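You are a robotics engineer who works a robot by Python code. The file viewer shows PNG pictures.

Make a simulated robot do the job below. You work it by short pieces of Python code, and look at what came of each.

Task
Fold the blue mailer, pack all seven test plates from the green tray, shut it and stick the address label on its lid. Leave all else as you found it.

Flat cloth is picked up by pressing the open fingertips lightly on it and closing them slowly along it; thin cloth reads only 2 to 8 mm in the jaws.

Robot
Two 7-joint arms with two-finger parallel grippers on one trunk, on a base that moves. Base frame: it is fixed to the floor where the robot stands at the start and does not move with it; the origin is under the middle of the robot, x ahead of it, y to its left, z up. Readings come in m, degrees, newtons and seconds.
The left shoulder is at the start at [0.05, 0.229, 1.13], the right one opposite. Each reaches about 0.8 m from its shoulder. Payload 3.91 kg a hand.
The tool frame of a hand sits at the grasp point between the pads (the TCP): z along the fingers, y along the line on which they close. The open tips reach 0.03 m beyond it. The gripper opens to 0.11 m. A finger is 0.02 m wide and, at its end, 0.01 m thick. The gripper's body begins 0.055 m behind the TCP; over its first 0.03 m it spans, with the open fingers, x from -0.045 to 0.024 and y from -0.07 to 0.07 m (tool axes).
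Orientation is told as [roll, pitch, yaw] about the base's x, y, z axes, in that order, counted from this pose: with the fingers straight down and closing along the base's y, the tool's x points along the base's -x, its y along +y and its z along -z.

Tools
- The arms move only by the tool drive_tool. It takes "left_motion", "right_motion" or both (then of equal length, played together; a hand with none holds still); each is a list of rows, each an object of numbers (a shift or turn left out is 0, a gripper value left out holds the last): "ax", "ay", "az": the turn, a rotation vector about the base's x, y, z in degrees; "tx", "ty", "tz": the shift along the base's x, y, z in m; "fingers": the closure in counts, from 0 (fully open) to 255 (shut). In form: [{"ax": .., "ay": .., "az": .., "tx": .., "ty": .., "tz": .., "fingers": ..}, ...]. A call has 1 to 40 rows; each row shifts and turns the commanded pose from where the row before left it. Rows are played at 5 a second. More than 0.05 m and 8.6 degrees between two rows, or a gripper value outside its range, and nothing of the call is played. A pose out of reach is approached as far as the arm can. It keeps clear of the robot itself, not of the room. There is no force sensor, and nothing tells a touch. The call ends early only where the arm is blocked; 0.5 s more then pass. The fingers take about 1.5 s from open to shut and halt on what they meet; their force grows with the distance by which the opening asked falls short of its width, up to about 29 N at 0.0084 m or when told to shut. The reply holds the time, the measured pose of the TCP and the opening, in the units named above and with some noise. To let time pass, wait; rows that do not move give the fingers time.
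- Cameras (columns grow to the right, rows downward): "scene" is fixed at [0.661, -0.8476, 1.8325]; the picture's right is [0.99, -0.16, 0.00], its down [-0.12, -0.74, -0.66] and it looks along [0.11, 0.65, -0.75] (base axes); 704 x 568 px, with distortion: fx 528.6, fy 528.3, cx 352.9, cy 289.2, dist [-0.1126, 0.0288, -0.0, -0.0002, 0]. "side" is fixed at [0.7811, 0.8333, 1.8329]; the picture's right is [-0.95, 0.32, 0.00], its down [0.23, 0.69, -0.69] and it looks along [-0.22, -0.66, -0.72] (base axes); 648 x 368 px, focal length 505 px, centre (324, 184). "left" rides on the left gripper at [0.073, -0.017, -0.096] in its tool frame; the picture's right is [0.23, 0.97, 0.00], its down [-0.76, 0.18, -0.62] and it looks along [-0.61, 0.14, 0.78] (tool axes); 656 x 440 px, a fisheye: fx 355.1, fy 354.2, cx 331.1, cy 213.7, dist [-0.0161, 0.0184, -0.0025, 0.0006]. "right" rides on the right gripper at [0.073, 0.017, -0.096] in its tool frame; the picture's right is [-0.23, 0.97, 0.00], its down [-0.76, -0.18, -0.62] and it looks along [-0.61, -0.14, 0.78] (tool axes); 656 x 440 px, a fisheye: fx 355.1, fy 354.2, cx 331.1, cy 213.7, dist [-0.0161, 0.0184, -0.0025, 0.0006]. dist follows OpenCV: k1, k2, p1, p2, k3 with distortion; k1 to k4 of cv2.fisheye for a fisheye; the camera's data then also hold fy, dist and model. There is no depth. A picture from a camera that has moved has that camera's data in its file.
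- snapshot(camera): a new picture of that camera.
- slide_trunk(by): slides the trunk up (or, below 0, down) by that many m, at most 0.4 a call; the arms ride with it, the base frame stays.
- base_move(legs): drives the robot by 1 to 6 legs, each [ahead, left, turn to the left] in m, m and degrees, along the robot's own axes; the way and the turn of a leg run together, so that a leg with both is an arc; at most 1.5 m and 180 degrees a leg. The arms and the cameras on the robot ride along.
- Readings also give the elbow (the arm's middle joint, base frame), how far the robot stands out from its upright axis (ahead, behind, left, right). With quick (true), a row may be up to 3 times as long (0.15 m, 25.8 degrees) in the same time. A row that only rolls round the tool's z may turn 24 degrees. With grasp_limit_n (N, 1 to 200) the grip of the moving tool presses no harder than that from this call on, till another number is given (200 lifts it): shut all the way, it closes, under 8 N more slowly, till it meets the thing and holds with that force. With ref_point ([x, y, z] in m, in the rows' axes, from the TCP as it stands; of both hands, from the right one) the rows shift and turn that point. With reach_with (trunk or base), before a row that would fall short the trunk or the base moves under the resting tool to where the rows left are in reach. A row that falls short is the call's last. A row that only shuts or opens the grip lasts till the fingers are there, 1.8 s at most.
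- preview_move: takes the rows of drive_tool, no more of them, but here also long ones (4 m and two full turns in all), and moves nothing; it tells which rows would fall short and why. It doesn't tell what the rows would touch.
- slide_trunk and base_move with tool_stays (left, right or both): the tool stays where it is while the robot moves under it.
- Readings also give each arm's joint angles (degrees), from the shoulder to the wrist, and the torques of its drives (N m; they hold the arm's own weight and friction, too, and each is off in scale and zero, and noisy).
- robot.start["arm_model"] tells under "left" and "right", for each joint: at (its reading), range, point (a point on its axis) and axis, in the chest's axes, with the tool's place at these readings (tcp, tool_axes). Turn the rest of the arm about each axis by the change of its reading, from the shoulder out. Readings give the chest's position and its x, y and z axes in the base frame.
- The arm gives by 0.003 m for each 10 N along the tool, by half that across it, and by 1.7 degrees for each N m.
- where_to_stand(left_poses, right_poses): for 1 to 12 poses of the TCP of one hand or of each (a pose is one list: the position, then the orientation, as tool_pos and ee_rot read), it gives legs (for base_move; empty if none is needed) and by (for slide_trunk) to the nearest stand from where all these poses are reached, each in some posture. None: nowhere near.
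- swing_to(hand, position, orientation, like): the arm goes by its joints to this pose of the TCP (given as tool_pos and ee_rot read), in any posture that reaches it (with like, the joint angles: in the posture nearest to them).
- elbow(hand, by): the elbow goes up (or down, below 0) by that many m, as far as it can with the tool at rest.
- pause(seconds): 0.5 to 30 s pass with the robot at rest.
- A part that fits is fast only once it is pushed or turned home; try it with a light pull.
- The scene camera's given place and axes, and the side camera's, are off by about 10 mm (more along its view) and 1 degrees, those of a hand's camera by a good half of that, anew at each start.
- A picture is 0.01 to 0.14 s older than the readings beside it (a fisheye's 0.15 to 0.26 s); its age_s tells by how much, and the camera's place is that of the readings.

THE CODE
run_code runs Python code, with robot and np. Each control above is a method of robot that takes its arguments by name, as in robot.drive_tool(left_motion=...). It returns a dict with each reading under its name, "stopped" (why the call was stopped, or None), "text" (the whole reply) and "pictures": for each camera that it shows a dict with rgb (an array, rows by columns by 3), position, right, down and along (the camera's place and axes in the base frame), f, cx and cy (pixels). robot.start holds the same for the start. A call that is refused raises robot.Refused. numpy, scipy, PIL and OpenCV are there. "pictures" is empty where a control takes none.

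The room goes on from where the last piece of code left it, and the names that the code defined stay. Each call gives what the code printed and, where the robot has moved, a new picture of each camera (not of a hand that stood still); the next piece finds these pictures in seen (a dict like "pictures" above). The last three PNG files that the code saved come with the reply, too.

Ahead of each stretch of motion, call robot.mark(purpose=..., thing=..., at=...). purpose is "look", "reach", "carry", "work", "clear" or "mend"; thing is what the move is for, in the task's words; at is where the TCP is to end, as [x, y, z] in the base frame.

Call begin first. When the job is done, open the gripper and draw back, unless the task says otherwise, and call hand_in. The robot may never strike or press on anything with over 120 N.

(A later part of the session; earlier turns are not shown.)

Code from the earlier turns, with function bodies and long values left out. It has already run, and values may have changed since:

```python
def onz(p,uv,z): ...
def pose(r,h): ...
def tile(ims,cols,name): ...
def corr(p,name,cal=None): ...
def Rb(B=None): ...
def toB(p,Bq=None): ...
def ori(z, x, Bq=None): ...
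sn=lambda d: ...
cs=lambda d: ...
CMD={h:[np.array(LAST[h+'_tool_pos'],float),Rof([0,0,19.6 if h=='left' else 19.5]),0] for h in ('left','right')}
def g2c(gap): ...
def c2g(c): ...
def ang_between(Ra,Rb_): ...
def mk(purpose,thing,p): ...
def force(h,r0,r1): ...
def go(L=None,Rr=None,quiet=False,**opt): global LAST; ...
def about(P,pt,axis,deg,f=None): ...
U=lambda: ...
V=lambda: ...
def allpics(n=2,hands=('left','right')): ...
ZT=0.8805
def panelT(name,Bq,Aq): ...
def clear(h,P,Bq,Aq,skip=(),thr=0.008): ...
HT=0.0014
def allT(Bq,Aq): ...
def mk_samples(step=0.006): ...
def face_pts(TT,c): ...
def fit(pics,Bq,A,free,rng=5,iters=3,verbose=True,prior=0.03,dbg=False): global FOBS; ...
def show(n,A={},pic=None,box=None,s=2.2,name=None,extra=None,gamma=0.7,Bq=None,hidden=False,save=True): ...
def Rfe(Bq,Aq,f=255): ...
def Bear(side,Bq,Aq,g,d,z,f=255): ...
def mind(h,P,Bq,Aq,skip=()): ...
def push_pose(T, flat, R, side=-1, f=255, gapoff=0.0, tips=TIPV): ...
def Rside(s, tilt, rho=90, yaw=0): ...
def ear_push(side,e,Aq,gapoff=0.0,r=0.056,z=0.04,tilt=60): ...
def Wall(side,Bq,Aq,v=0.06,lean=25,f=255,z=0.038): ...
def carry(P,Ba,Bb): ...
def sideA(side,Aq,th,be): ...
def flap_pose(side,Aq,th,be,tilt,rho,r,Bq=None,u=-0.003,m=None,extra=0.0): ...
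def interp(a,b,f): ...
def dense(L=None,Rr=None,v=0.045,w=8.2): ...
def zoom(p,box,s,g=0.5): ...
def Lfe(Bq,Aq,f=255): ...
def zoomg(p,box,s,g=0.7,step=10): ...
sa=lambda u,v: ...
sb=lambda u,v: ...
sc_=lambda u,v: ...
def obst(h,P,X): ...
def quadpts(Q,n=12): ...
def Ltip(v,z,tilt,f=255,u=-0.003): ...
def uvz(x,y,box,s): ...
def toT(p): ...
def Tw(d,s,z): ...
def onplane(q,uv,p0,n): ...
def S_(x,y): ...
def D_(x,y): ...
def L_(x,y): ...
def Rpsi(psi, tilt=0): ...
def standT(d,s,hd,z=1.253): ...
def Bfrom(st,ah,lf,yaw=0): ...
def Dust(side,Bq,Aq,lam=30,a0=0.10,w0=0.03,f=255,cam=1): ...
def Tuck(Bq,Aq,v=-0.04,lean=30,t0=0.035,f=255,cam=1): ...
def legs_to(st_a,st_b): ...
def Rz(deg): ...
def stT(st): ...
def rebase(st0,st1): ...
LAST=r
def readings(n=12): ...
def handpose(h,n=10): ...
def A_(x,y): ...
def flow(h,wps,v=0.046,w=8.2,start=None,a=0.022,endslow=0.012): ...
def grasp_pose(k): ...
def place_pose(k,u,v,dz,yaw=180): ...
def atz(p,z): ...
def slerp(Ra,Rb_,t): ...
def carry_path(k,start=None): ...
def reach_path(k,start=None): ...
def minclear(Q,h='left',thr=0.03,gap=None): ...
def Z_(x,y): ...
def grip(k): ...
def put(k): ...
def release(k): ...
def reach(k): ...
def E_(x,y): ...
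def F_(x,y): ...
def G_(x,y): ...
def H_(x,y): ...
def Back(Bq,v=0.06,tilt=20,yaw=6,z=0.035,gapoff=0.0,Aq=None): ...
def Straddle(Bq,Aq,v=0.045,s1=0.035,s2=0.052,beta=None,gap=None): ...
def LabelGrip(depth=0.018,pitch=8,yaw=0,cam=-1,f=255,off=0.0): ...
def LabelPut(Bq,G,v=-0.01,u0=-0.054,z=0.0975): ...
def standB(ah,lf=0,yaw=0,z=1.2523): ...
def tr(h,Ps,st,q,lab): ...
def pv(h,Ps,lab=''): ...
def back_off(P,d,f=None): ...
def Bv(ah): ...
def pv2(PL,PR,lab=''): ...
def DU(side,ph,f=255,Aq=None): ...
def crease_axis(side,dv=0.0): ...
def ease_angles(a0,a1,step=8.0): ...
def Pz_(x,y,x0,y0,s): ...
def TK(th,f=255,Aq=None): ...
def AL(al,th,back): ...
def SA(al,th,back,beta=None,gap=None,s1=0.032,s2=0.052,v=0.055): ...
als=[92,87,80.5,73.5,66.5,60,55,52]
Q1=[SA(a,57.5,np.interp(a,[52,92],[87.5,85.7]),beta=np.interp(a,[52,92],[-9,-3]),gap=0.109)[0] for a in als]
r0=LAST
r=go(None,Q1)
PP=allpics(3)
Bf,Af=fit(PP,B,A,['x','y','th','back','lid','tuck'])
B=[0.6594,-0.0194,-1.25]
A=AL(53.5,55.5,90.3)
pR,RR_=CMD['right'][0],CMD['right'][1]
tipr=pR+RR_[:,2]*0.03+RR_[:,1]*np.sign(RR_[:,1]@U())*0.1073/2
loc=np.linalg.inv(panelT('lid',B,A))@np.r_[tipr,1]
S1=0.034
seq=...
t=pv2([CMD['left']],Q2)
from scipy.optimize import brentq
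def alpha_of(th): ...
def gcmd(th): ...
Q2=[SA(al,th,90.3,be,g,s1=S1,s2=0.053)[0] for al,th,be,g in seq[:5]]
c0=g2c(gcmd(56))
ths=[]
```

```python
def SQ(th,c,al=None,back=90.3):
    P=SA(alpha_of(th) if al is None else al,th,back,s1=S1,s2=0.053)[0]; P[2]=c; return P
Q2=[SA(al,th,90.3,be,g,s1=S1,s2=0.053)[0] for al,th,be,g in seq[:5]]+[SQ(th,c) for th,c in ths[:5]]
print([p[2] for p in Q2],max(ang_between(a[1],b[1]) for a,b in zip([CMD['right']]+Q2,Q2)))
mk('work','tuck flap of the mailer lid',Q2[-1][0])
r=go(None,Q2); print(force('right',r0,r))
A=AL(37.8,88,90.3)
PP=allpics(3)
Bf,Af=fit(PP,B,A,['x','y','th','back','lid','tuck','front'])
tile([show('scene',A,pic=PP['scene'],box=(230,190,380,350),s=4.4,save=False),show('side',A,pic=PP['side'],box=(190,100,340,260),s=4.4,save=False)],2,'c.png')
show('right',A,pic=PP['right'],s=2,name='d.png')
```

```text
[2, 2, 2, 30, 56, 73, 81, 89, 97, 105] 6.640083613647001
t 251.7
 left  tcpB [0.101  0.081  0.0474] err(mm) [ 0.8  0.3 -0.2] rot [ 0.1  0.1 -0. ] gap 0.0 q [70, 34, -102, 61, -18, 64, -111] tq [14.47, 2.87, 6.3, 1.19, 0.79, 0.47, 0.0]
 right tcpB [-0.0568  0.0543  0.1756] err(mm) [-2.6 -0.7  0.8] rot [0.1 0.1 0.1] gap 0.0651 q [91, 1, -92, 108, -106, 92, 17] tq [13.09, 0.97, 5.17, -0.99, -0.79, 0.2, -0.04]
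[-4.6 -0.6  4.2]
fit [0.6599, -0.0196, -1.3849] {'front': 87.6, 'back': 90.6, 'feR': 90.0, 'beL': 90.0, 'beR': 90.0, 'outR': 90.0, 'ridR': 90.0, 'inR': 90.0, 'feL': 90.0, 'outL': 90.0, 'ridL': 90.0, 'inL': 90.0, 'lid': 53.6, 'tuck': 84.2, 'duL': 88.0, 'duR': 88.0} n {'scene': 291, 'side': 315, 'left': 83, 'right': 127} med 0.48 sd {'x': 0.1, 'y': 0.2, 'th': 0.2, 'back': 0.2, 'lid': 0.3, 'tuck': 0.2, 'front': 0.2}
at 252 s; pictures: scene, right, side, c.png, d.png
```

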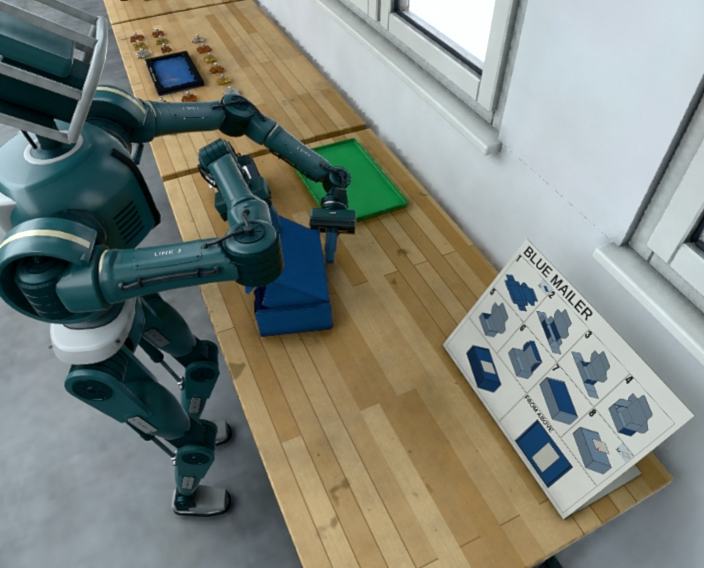

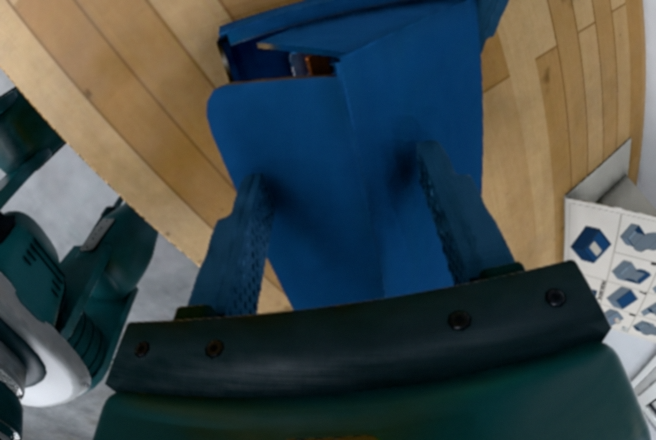

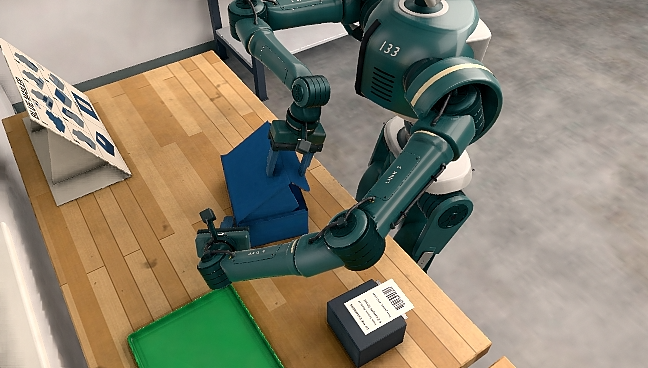

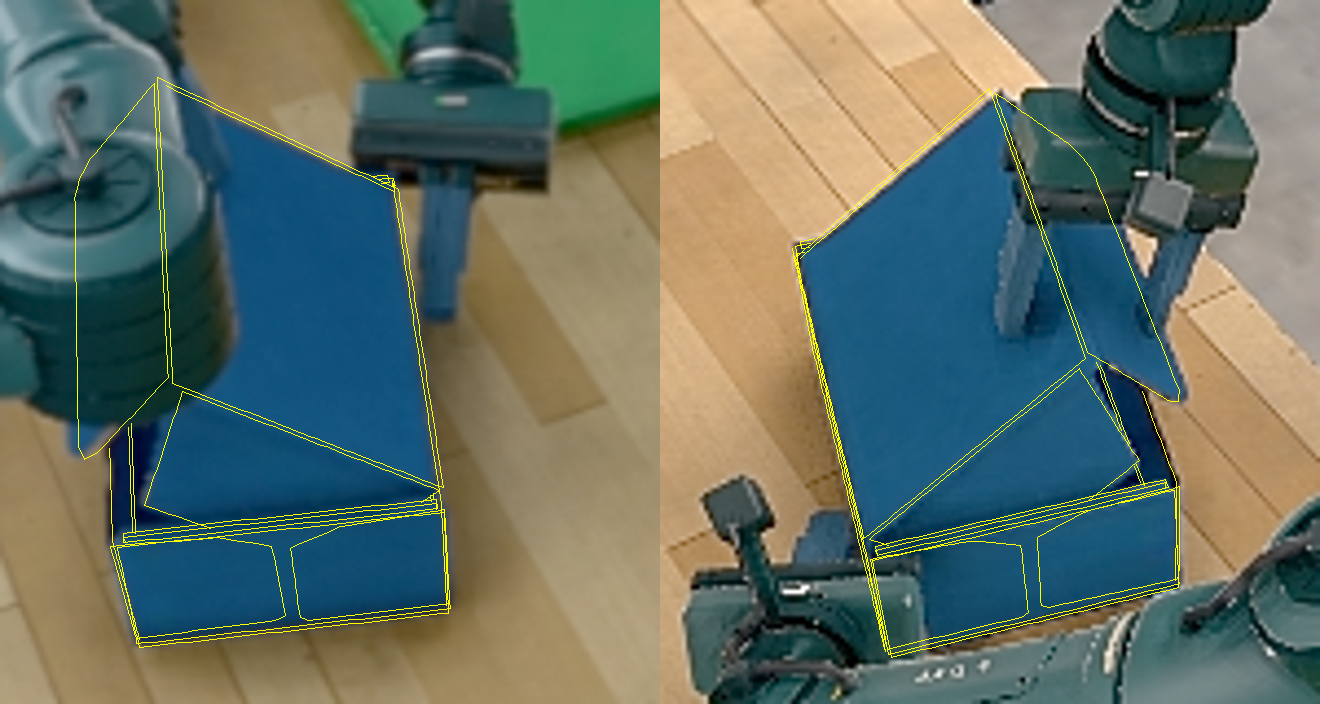

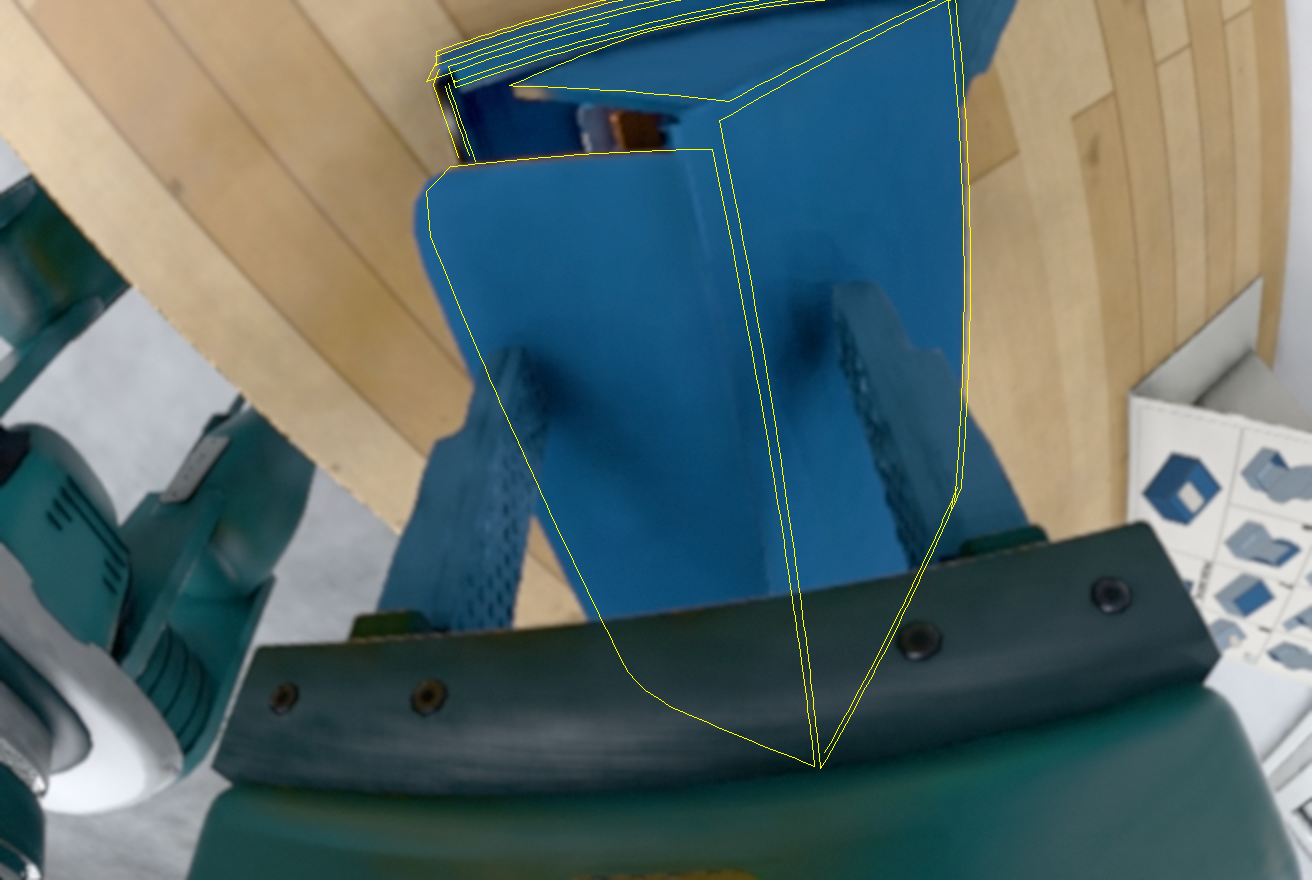

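```python
def tips_on(Bq,Aq,r=None):
    r=r or LAST; p,R=pose(r,'right'); g=r['right_finger_gap']; sgn=np.sign(R[:,1]@U()); out={}
    for nm,s_,pan in (('rear',1,'lid'),('front',-1,'tuck')):
        t=p+R[:,2]*0.03+R[:,1]*sgn*s_*g/2; l=np.linalg.inv(panelT(pan,Bq,Aq))@np.r_[t,1]; out[nm]=(round(abs(l[0]-0.313),4),round(-l[2]-HT,4),toB(t).round(4)[[0,2]].tolist())
    return out
print(tips_on(Bf,Af))
PP=allpics(6)
Bf,Af=fit(PP,Bf,Af,['x','y','th','back','lid','tuck','front'])
print(tips_on(Bf,Af))
show('right',Af,Bq=Bf,pic=PP['right'],box=(170,0,520,320),s=3.3,name='a.png')
zoom(PP['side'],(240,130,330,230),10,0.5).save('b.png')
```

```text
{'rear': (np.float64(0.0311), np.float64(0.0026), [-0.0167, 0.1568]), 'front': (np.float64(0.0489), np.float64(0.0013), [-0.0788, 0.1372])}
fit [0.6599, -0.0195, -1.3738] {'front': 87.6, 'back': 90.6, 'feR': 90.0, 'beL': 90.0, 'beR': 90.0, 'outR': 90.0, 'ridR': 90.0, 'inR': 90.0, 'feL': 90.0, 'outL': 90.0, 'ridL': 90.0, 'inL': 90.0, 'lid': 53.6, 'tuck': 84.2, 'duL': 88.0, 'duR': 88.0} n {'scene': 293, 'side': 317, 'left': 83, 'right': 126} med 0.49 sd {'x': 0.1, 'y': 0.2, 'th': 0.2, 'back': 0.2, 'lid': 0.3, 'tuck': 0.2, 'front': 0.2}
{'rear': (np.float64(0.0311), np.float64(0.0027), [-0.0167, 0.1568]), 'front': (np.float64(0.0488), np.float64(0.0014), [-0.0788, 0.1372])}
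at 252 s; pictures: a.png, b.png
```

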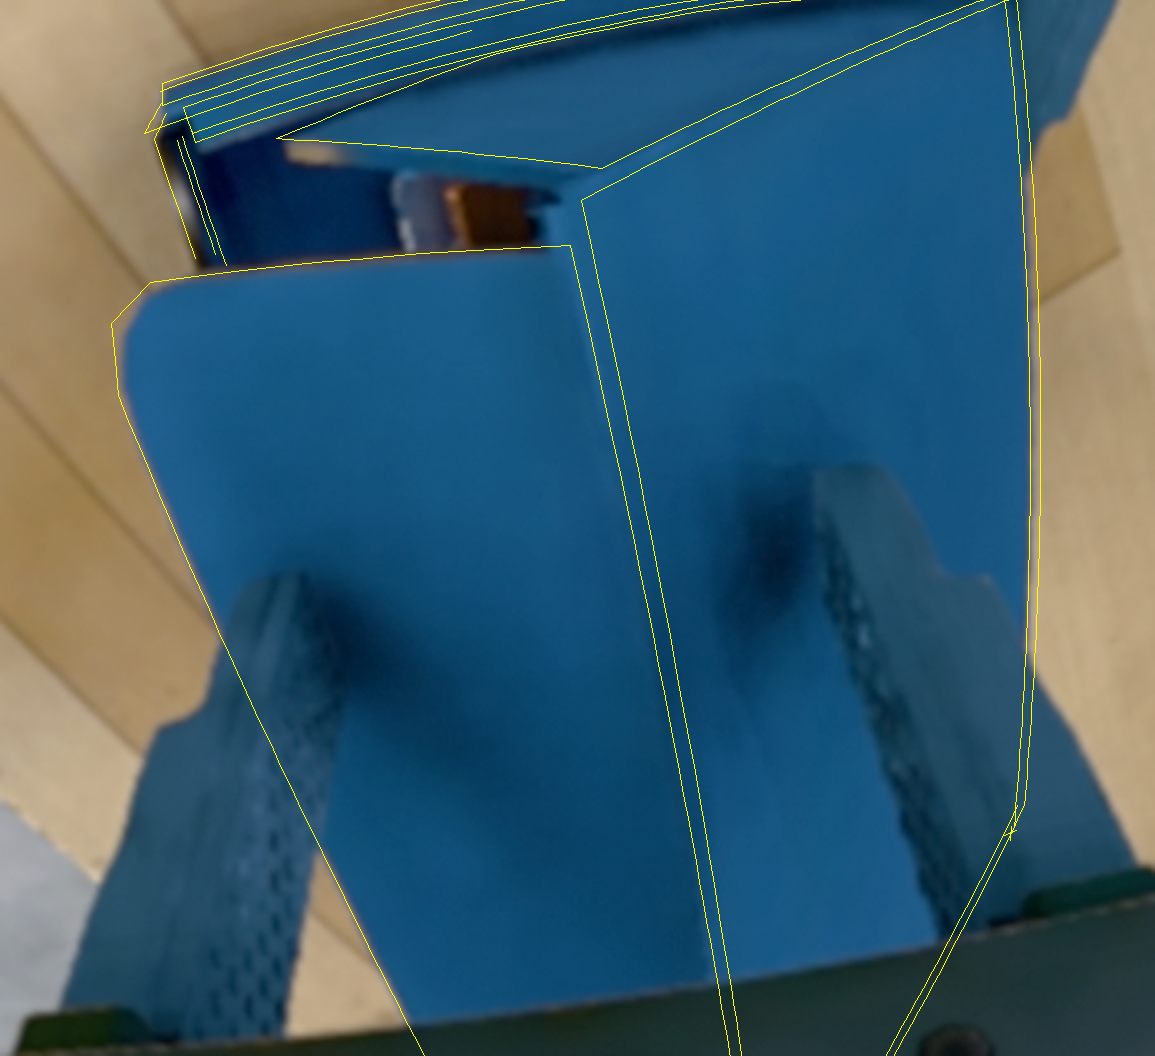

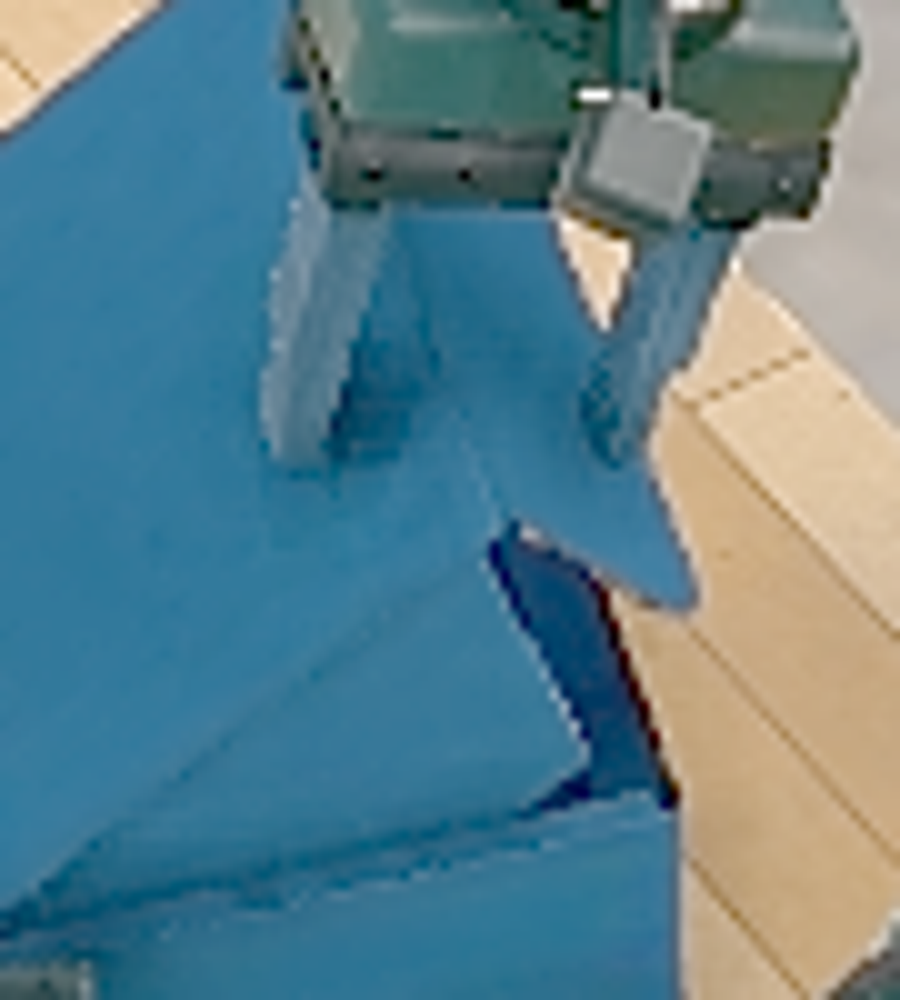

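```python
B=[0.6599,-0.0195,-1.37]; A=AL(35.8,84.2,90.6); A['front']=87.6
def SB(al,th,back=90.3,s1=0.031,s2=0.049,off=0.0028,gap=None,beta=None,comp=0.0,v=0.055,anchor='front'):
    a=AL(al,th,back); Tl=panelT('lid',B,a); Tt=panelT('tuck',B,a)
    p1=(Tl@np.array([0.313-s1,v,-off,1]))[:3]; p2=(Tt@np.array([0.313+s2,v,-off,1]))[:3]
    d=(p2-p1)@Rb(); b0=np.degrees(np.arctan2(-d[2],-d[0])); g0=np.linalg.norm(d); beta=b0 if beta is None else beta; gap=g0 if gap is None else gap
    R=ori((sn(beta),0,-cs(beta)),(0,1,0)); y=Rb()@np.array([-cs(beta),0,-sn(beta)])
    c=(p2-y*gap/2) if anchor=='front' else (p1+y*gap/2)
    E=toB((Tt@np.array([0.3895,v,-off,1]))[:3])
    return [c-R[:,2]*0.03+U()*comp,R,g2c(gap)],beta,gap,E
P,b_,g_,E=SB(35.8,84.2,90.6); print('now',toB(P[0]).round(4),round(b_,1),round(g_,4),E.round(4),'cmd',toB(CMD['right'][0]).round(4),c2g(CMD['right'][2]))
al_of=lambda th:np.interp(th,[84,91,97,102,107],[35.8,35.5,35,34.2,33.2])
Q3=[]
for c in (113,121,129,137):
    th=brentq(lambda t:SB(al_of(t),t)[2]-0.0012-c2g(c),70,125); P,b_,g_,E=SB(al_of(th),th,comp=0.002); P[2]=c; Q3.append(P)
    print(c,round(th,1),round(al_of(th),1),round(b_,1),round(g_,4),toB(P[0]).round(4),'edge',E.round(4),clear('right',P,B,AL(al_of(th),th,90.3),thr=0.008))
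print('wall inner top u',-0.0795-0.08*cs(87.6))
```

```text
now [-0.0578  0.055   0.175 ] 17.1 0.0643 [-0.0979  0.055   0.1164] cmd [-0.0548  0.055   0.1748] 0.06470588235294118
113 88.6 35.6 20.3 0.0625 [-0.0558  0.055   0.1728] edge [-0.0932  0.055   0.1119] ['lid/f+:2', 'tuck/f-:-0']
121 96.5 35.0 26.4 0.059 [-0.0565  0.055   0.1683] edge [-0.0848  0.055   0.1042] ['lid/f+:2', 'tuck/f-:-1']
129 103.9 33.8 32.9 0.0556 [-0.0579  0.055   0.1625] edge [-0.0763  0.055   0.0964] ['lid/f+:2', 'tuck/f-:-1']
137 111.0 33.2 38.8 0.0521 [-0.0582  0.055   0.1584] edge [-0.0675  0.055   0.0918] ['lid/f+:2', 'tuck/f-:-1']
wall inner top u -0.08285005229833597
at 252 s; pictures: none, as the robot has not moved
```

```python
t=pv2([CMD['left']],Q3[:3]); assert t.startswith('every')
mk('work','tuck flap of the mailer lid',Q3[2][0])
r=go(None,Q3[:3]); print(force('right',r0,r),force('left',r0,r))
A=AL(33.8,104,90.3)
PP=allpics(5)
Bf,Af=fit(PP,B,A,['x','y','th','back','lid','tuck','front']); print(tips_on(Bf,Af))
def edge_gap(Bq,Aq):
    o=[]
    for v in (-0.09,0.09):
        E=toB((panelT('tuck',Bq,Aq)@np.array([0.3895,v,-0.0028,1]))[:3],Bq); F=toB((panelT('front',Bq,Aq)@np.array([-0.1595,v,0.0,1]))[:3],Bq); o.append((E-F).round(4)[[0,2]].tolist())
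    return o
print(edge_gap(Bf,Af))
show('right',Af,Bq=Bf,pic=PP['right'],box=(170,0,520,320),s=3.3,name='a.png')
tile([zoom(PP['side'],(255,150,330,230),9,0.5),zoom(PP['scene'],(235,255,310,335),9,0.5)],2,'b.png')
```

```text
3 every row is in reach
t 252.6
 left  tcpB [0.1001 0.0814 0.0475] err(mm) [ 0.6  0.4 -0.1] rot [ 0.1  0.1 -0. ] gap 0.0 q [70, 34, -102, 61, -18, 64, -111] tq [14.43, 2.7, 6.29, 1.22, 0.78, 0.47, 0.01]
 right tcpB [-0.0611  0.0539  0.1642] err(mm) [-3.2 -1.1  1.7] rot [-0.   0.4  0.4] gap 0.0543 q [93, -3, -100, 115, -120, 95, 28] tq [12.73, 0.75, 4.67, -1.43, -1.02, 0.59, 0.01]
[-7.1 -0.3  3.9] [ 0.2 -0.2  0.1]
fit [0.6595, -0.0186, -1.3462] {'front': 87.1, 'back': 89.8, 'feR': 90.0, 'beL': 90.0, 'beR': 90.0, 'outR': 90.0, 'ridR': 90.0, 'inR': 90.0, 'feL': 90.0, 'outL': 90.0, 'ridL': 90.0, 'inL': 90.0, 'lid': 57.2, 'tuck': 99.3, 'duL': 88.0, 'duR': 88.0} n {'scene': 303, 'side': 338, 'left': 83, 'right': 72} med 0.52 sd {'x': 0.2, 'y': 0.2, 'th': 0.3, 'back': 0.2, 'lid': 0.3, 'tuck': 0.3, 'front': 0.2}
{'rear': (np.float64(0.0287), np.float64(0.0029), [-0.0221, 0.1535]), 'front': (np.float64(0.0455), np.float64(-0.0002), [-0.0679, 0.1243])}
[[0.0022, 0.0152], [0.0022, 0.0152]]
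at 253 s; pictures: scene, right, side, a.png, b.png
```

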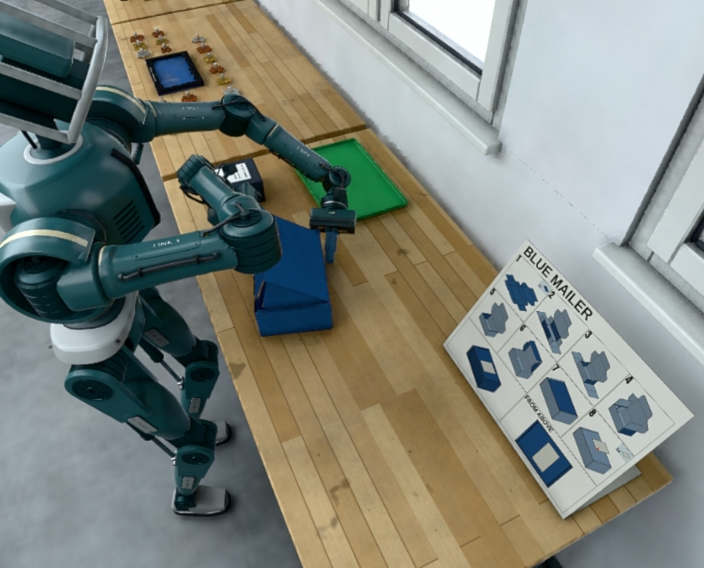

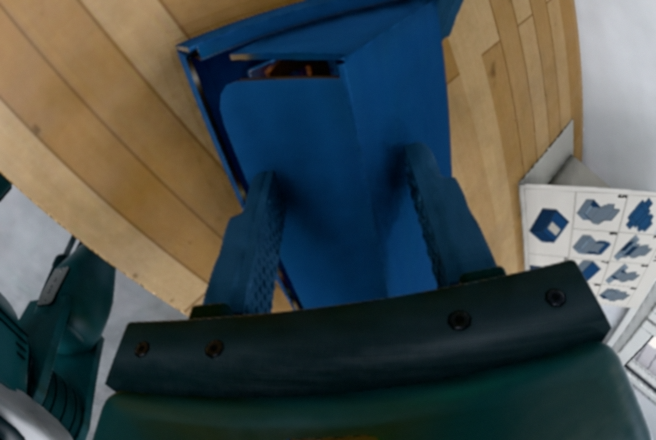

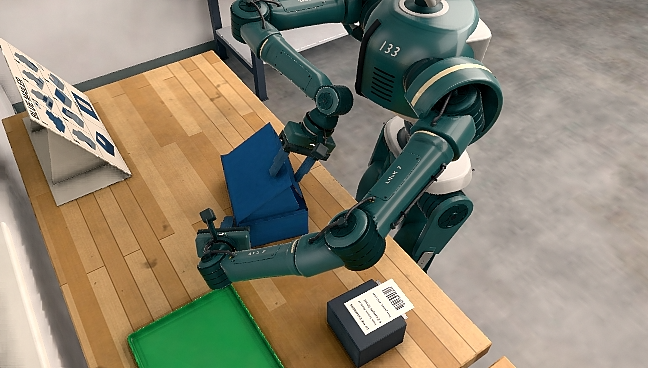

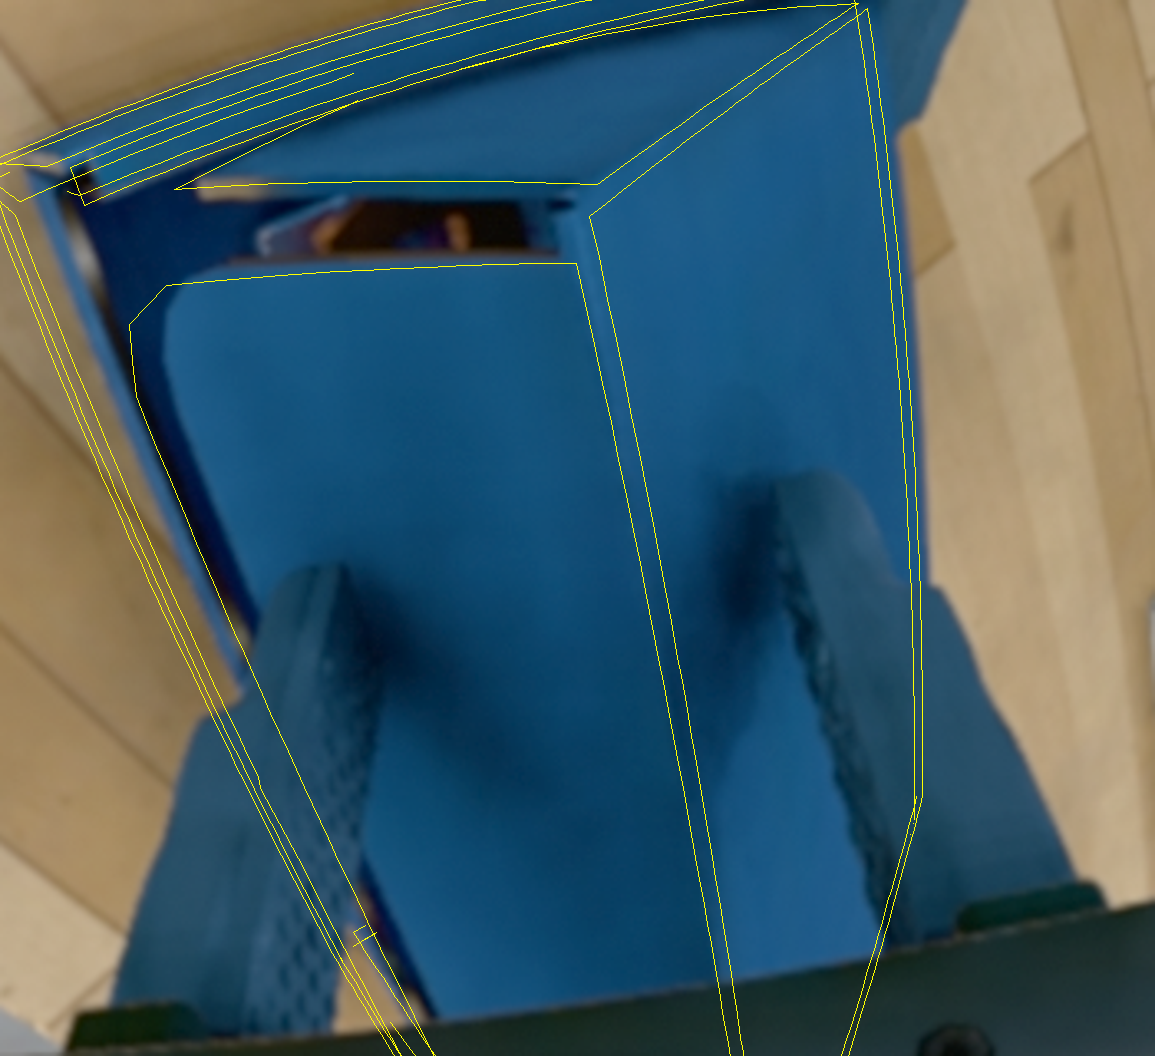

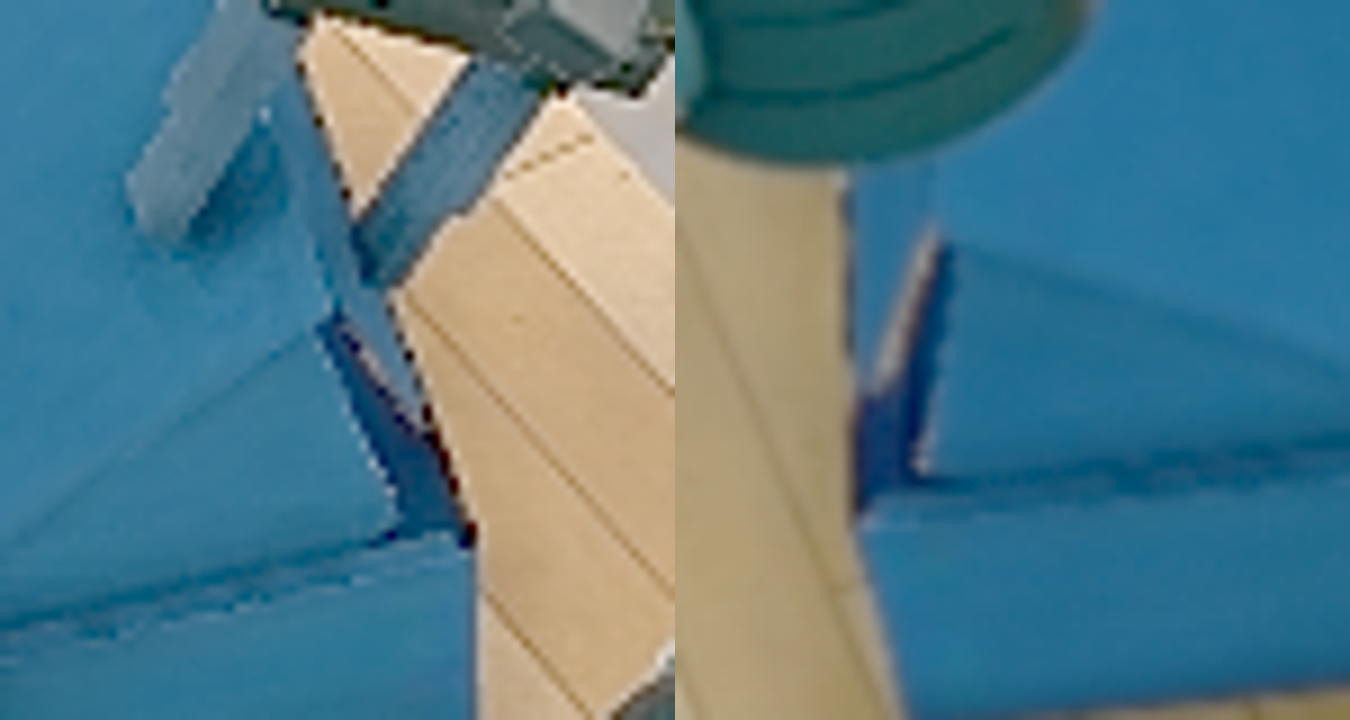

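```python
PP=allpics(8); qrc=corr(PP['right'],'right'); print(toB(qrc['position']).round(4))
zoomg(PP['right'],(170,35,270,215),6,0.45).save('a.png')
zoomg(PP['right'],(260,245,330,315),10,0.45).save('b.png')
tile([zoomg(PP['side'],(275,165,320,220),14,0.5),zoomg(PP['scene'],(243,270,288,325),14,0.5)],2,'c.png')
```

```text
[-0.1027  0.135   0.2542]
at 253 s; pictures: a.png, b.png, c.png
```

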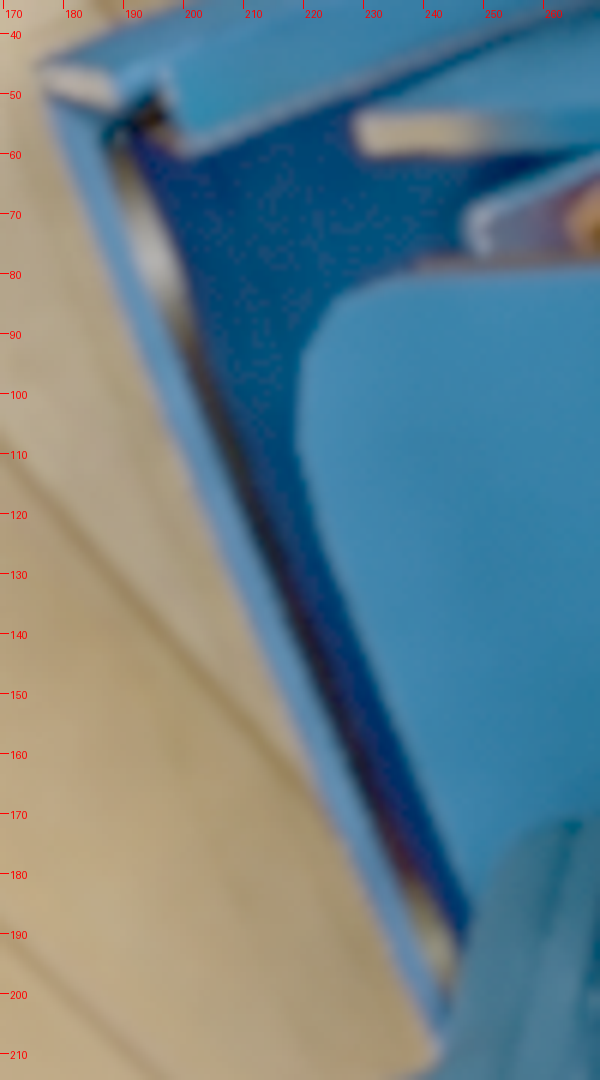

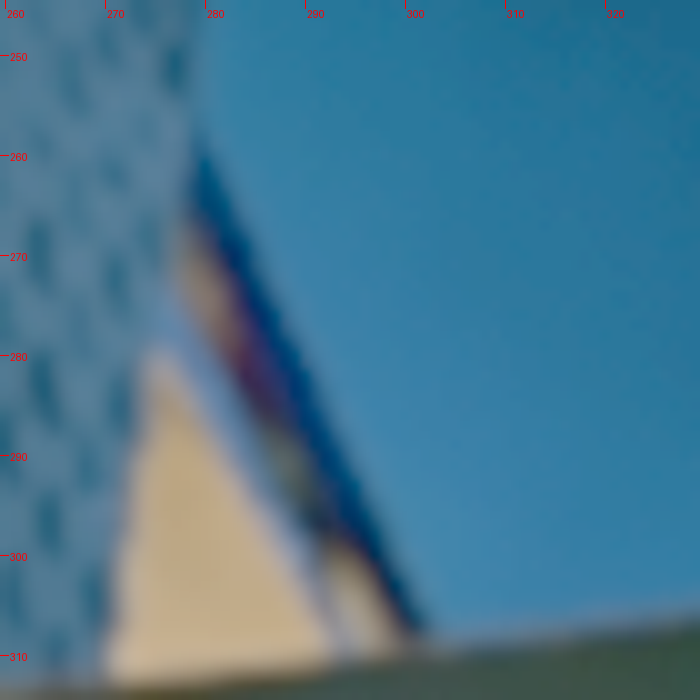

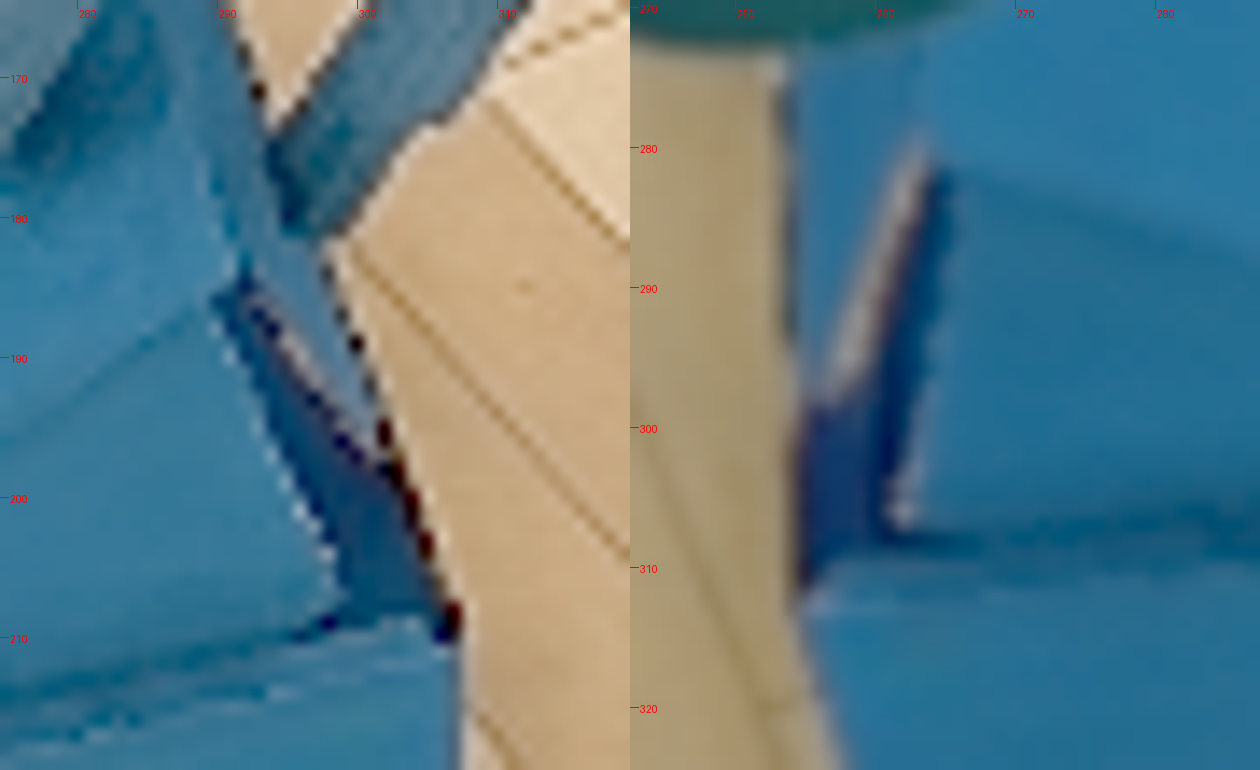

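```python
for nm,xy,z in [('tuck edge',(318,520),0.096),('tuck edge',(400,740),0.096),('tuck edge',(468,900),0.096),('wall in',(178,260),0.0815),('wall in',(268,520),0.0815),('wall in',(362,740),0.0815),('wall in',(455,940),0.0815),('wall out',(137,260),0.0815),('wall out',(235,520),0.0815),('wall out',(330,740),0.0815),('wall bottom',(205,520),0.0)]:
    print(nm,toB(onz(qrc,Pz_(*xy,170,35,6),ZT+z)).round(4))
for nm,xy,z in [('tuck edge',(300,370),0.096),('tuck edge',(425,620),0.096),('wall in',(275,380),0.0815),('wall out',(235,380),0.0815)]:
    print(nm,toB(onz(qrc,Pz_(*xy,260,245,10),ZT+z)).round(4))
```

```text
tuck edge [[-0.0758  0.0857  0.096 ]]
tuck edge [[-0.0762  0.0656  0.096 ]]
tuck edge [[-0.076   0.0495  0.096 ]]
wall in [[-0.0765  0.1068  0.0815]]
wall in [[-0.0773  0.0831  0.0815]]
wall in [[-0.0769  0.0609  0.0815]]
wall in [[-0.0761  0.0385  0.0815]]
wall out [[-0.0796  0.1082  0.0815]]
wall out [[-0.0799  0.0844  0.0815]]
wall out [[-0.0795  0.0623  0.0815]]
wall bottom [[-0.0725  0.0622  0.    ]]
tuck edge [[-0.0763 -0.0258  0.096 ]]
tuck edge [[-0.0758 -0.0533  0.096 ]]
wall in [[-0.0758 -0.0401  0.0815]]
wall out [[-0.0783 -0.0381  0.0815]]
at 253 s; pictures: none, as the robot has not moved
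```

```python
def front_tip(P):
    sg=np.sign(P[1][:,1]@U()); return P[0]+P[1][:,2]*0.03-P[1][:,1]*sg*c2g(P[2])/2
def from_front(tip,beta,c):
    R=ori((sn(beta),0,-cs(beta)),(0,1,0)); y=Rb()@np.array([-cs(beta),0,-sn(beta)]); return [tip-y*c2g(c)/2-R[:,2]*0.03,R,c]
def mtip(al,th,s2=0.046): return (panelT('tuck',B,AL(al,th,90))@np.array([0.313+s2,0.055,-0.0028,1]))[:3]
off_=front_tip(CMD['right'])-mtip(33,99.3); print('offset',(off_@Rb()).round(4))
Q4=[]
for al,th,c in [(32.6,103,137),(31.6,105,137)]:
    _,b_,g_,E=SB(al,th,90,s1=0.029,s2=0.046); Q4.append(from_front(mtip(al,th)+off_+U()*0.0004,b_,c)); print(al,th,round(b_,1),round(g_,4),c2g(c),E.round(4),toB(Q4[-1][0]).round(4))
print(SB(33,99.3,90,s1=0.029,s2=0.046)[1:])
mk('work','tuck flap of the mailer lid',Q4[-1][0])
r=go(None,Q4); print(force('right',r0,r),force('left',r0,r))
PP=allpics(6); A=AL(31.6,105,90)
Bf,Af=fit(PP,B,A,['x','y','th','back','lid','tuck','front']); print(tips_on(Bf,Af),edge_gap(Bf,Af))
zoomg(PP['right'],(160,35,270,215),6,0.45).save('a.png')
tile([zoomg(PP['side'],(275,165,320,220),14,0.5),zoomg(PP['scene'],(243,270,288,325),14,0.5)],2,'c.png')
```

```text
offset [ 0.005  0.    -0.002]
32.6 103 33.5 0.0528 0.05090196078431373 [-0.0773  0.055   0.0935] [-0.057   0.055   0.1594]
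31.6 105 36.0 0.0519 0.05090196078431373 [-0.0749  0.055   0.0899] [-0.0578  0.055   0.1564]
(np.float64(30.429773097884357), np.float64(0.05439241081347651), array([-0.0817,  0.055 ,  0.0966]))
t 253.4
 left  tcpB [0.1002 0.0813 0.0475] err(mm) [ 0.7  0.3 -0.1] rot [ 0.1  0.1 -0. ] gap 0.0 q [70, 34, -102, 61, -18, 64, -111] tq [14.29, 2.66, 6.29, 1.11, 0.78, 0.51, 0.0]
 right tcpB [-0.0605  0.0542  0.1572] err(mm) [-2.7 -0.8  0.8] rot [ 0.4  0.5 -0. ] gap 0.0513 q [93, -4, -102, 115, -124, 95, 31] tq [11.56, 0.96, 4.67, -1.77, -0.87, 0.62, -0.04]
[-7.2 -0.2  4.5] [ 0.3 -0.3  0. ]
fit [0.6599, -0.0193, -1.4104] {'front': 87.3, 'back': 90.5, 'feR': 90.0, 'beL': 90.0, 'beR': 90.0, 'outR': 90.0, 'ridR': 90.0, 'inR': 90.0, 'feL': 90.0, 'outL': 90.0, 'ridL': 90.0, 'inL': 90.0, 'lid': 58.1, 'tuck': 106.7, 'duL': 88.0, 'duR': 88.0} n {'scene': 289, 'side': 332, 'left': 83, 'right': 130} med 0.5 sd {'x': 0.1, 'y': 0.2, 'th': 0.2, 'back': 0.2, 'lid': 0.3, 'tuck': 0.9, 'front': 0.2}
{'rear': (np.float64(0.0323), np.float64(0.0016), [-0.0222, 0.1477]), 'front': (np.float64(0.0459), np.float64(-0.0003), [-0.064, 0.1179])} [[0.0097, 0.0073], [0.0097, 0.0073]]
at 253 s; pictures: scene, right, side, a.png, c.png
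```

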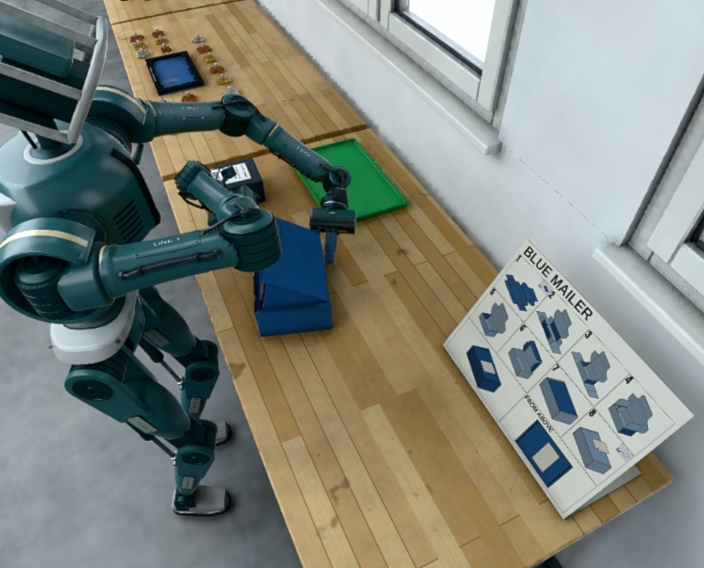

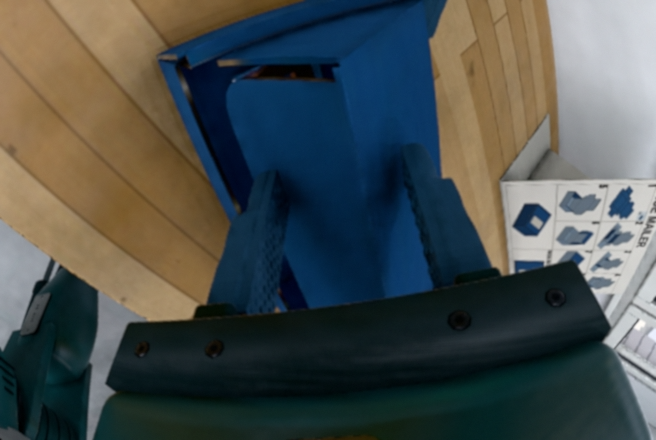

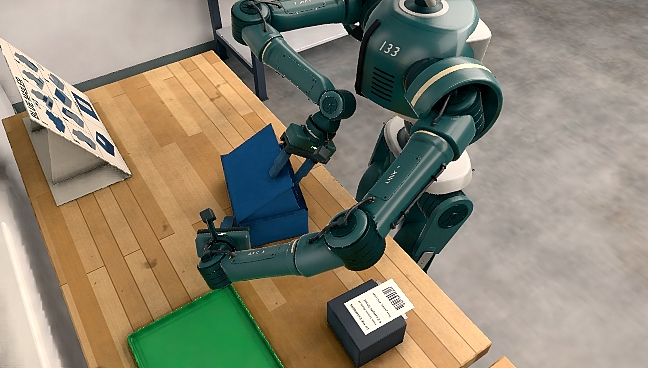

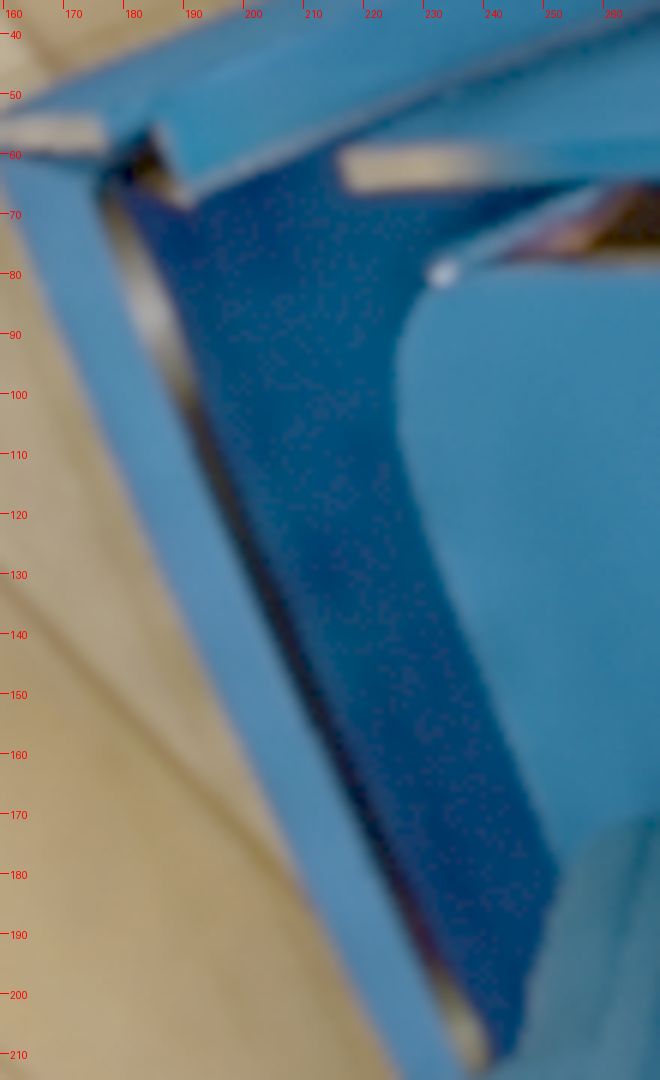

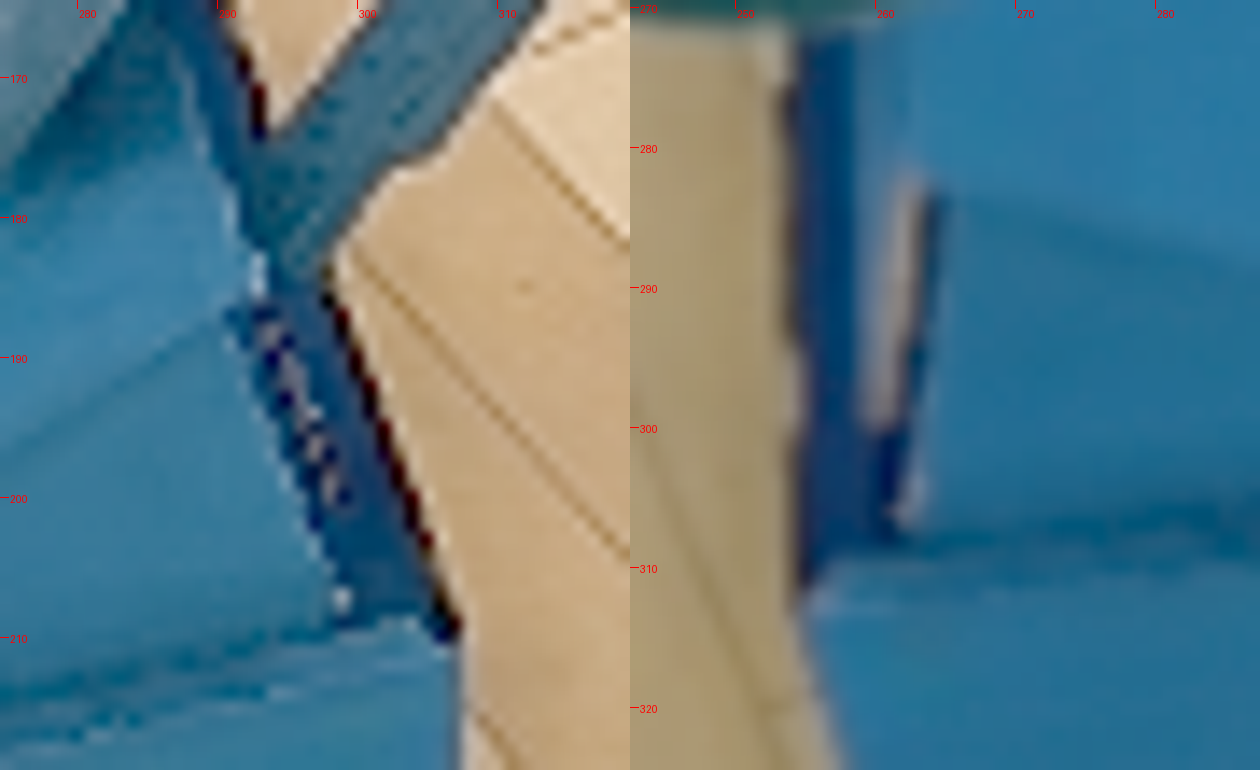

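```python
A=AL(31.4,106.7,90.3)
hinge=(panelT('lid',B,A)@np.array([0.1605,0,0,1]))[:3]
Q5=[about(CMD['right'],hinge,-V(),d) for d in (2.0,4.8,7.4)]
def rear_tip(P):
    sg=np.sign(P[1][:,1]@U()); return P[0]+P[1][:,2]*0.03+P[1][:,1]*sg*c2g(P[2])/2
def from_rear(tip,beta,c):
    R=ori((sn(beta),0,-cs(beta)),(0,1,0)); y=Rb()@np.array([-cs(beta),0,-sn(beta)]); return [tip+y*c2g(c)/2-R[:,2]*0.03,R,c]
def lidpt(al,s1=0.032,off=0.0025,v=0.055): return (panelT('lid',B,AL(al,90,90.3))@np.array([0.313-s1,v,-off,1]))[:3]
print('rear tip cmd',toB(rear_tip(Q5[-1])).round(4),'lid point',toB(lidpt(24)).round(4))
for al,be,g in [(23.7,38,0.057),(23.2,31.5,0.0635),(22.2,25,0.070),(20.5,19,0.075)]:
    Q5.append(from_rear(lidpt(al)+U()*0.001,be,g2c(g)))
for p,al,th in zip(Q5,(29.4,26.6,24,23.7,23.2,22.2,20.5),(106.7,106.7,106.7,99,99,99,99)):
    print(toB(p[0]).round(4),toB(front_tip(p)).round(4),toB(rear_tip(p)).round(4),[x for x in clear('right',p,B,AL(al,th,90.3),thr=0.012)])
print(max(ang_between(a[1],b[1]) for a,b in zip([CMD['right']]+Q5,Q5)))
t=pv2([CMD['left']],Q5); assert t.startswith('every')
mk('work','lid of the blue mailer',Q5[-1][0])
r=go(None,Q5); print(force('right',r0,r),force('left',r0,r))
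PP=allpics(4); A=AL(20.5,98,90.3)
Bf,Af=fit(PP,B,A,['x','y','th','back','lid','front'])
tile([zoom(PP['side'],(205,130,325,260),6,0.5),zoom(PP['scene'],(235,210,355,340),6,0.5)],2,'c.png')
```

```text
rear tip cmd [-0.0271  0.055   0.1338] lid point [-0.03    0.055   0.1338]
[-0.0603  0.055   0.1516] [-0.0619  0.055   0.1122] [-0.0218  0.055   0.1436] ['lid/f+:3', 'lid/w+:12', 'tuck/f-:-2']
[-0.0635  0.055   0.1447] [-0.0632  0.055   0.1053] [-0.0247  0.055   0.1386] ['lid/f+:3', 'lid/w+:12', 'tuck/f-:-2']
[-0.0662  0.055   0.1381] [-0.0641  0.055   0.0988] [-0.0271  0.055   0.1338] ['lid/f+:3', 'lid/w+:12', 'tuck/f-:-2']
[-0.0702  0.055   0.1393] [-0.0741  0.055   0.0982] [-0.0293  0.055   0.1332] ['front/f-:9', 'lid/f+:1', 'tuck/f-:0']
[-0.0724  0.055   0.1413] [-0.0838  0.055   0.0991] [-0.0297  0.055   0.1323] ['lid/f+:1', 'tuck/f-:10']
[-0.0749  0.055   0.1428] [-0.0939  0.055   0.1008] [-0.0305  0.055   0.1303] ['lid/f+:1']
[-0.0772  0.055   0.1432] [-0.1029  0.055   0.1026] [-0.0319  0.055   0.127 ] ['lid/f+:1']
6.500000000000003
 7 every row is in reach
t 255.2
 left  tcpB [0.1006 0.0813 0.0472] err(mm) [ 1.1  0.3 -0.4] rot [ 0.1  0.1 -0. ] gap 0.0 q [70, 34, -102, 61, -18, 64, -111] tq [14.36, 2.61, 6.32, 1.11, 0.78, 0.49, 0.01]
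 right tcpB [-0.0766  0.0544  0.1442] err(mm) [ 0.5 -0.6  1. ] rot [ 0.2  0.2 -0. ] gap 0.0756 q [89, -1, -97, 112, -111, 91, 23] tq [11.25, -0.68, 5.65, 0.86, 0.29, -0.05, 0.04]
[ 1.4 -0.2  2.8] [ 0.2 -0.3  0. ]
fit [0.6585, -0.0184, -1.1916] {'front': 85.4, 'back': 90.8, 'feR': 90.0, 'beL': 90.0, 'beR': 90.0, 'outR': 90.0, 'ridR': 90.0, 'inR': 90.0, 'feL': 90.0, 'outL': 90.0, 'ridL': 90.0, 'inL': 90.0, 'lid': 66.1, 'tuck': 98.0, 'duL': 88.0, 'duR': 88.0} n {'scene': 278, 'side': 351, 'left': 82, 'right': 168} med 0.58 sd {'x': 0.1, 'y': 0.1, 'th': 0.2, 'back': 0.2, 'lid': 0.3, 'front': 0.2}
at 255 s; pictures: scene, right, side, c.png
```

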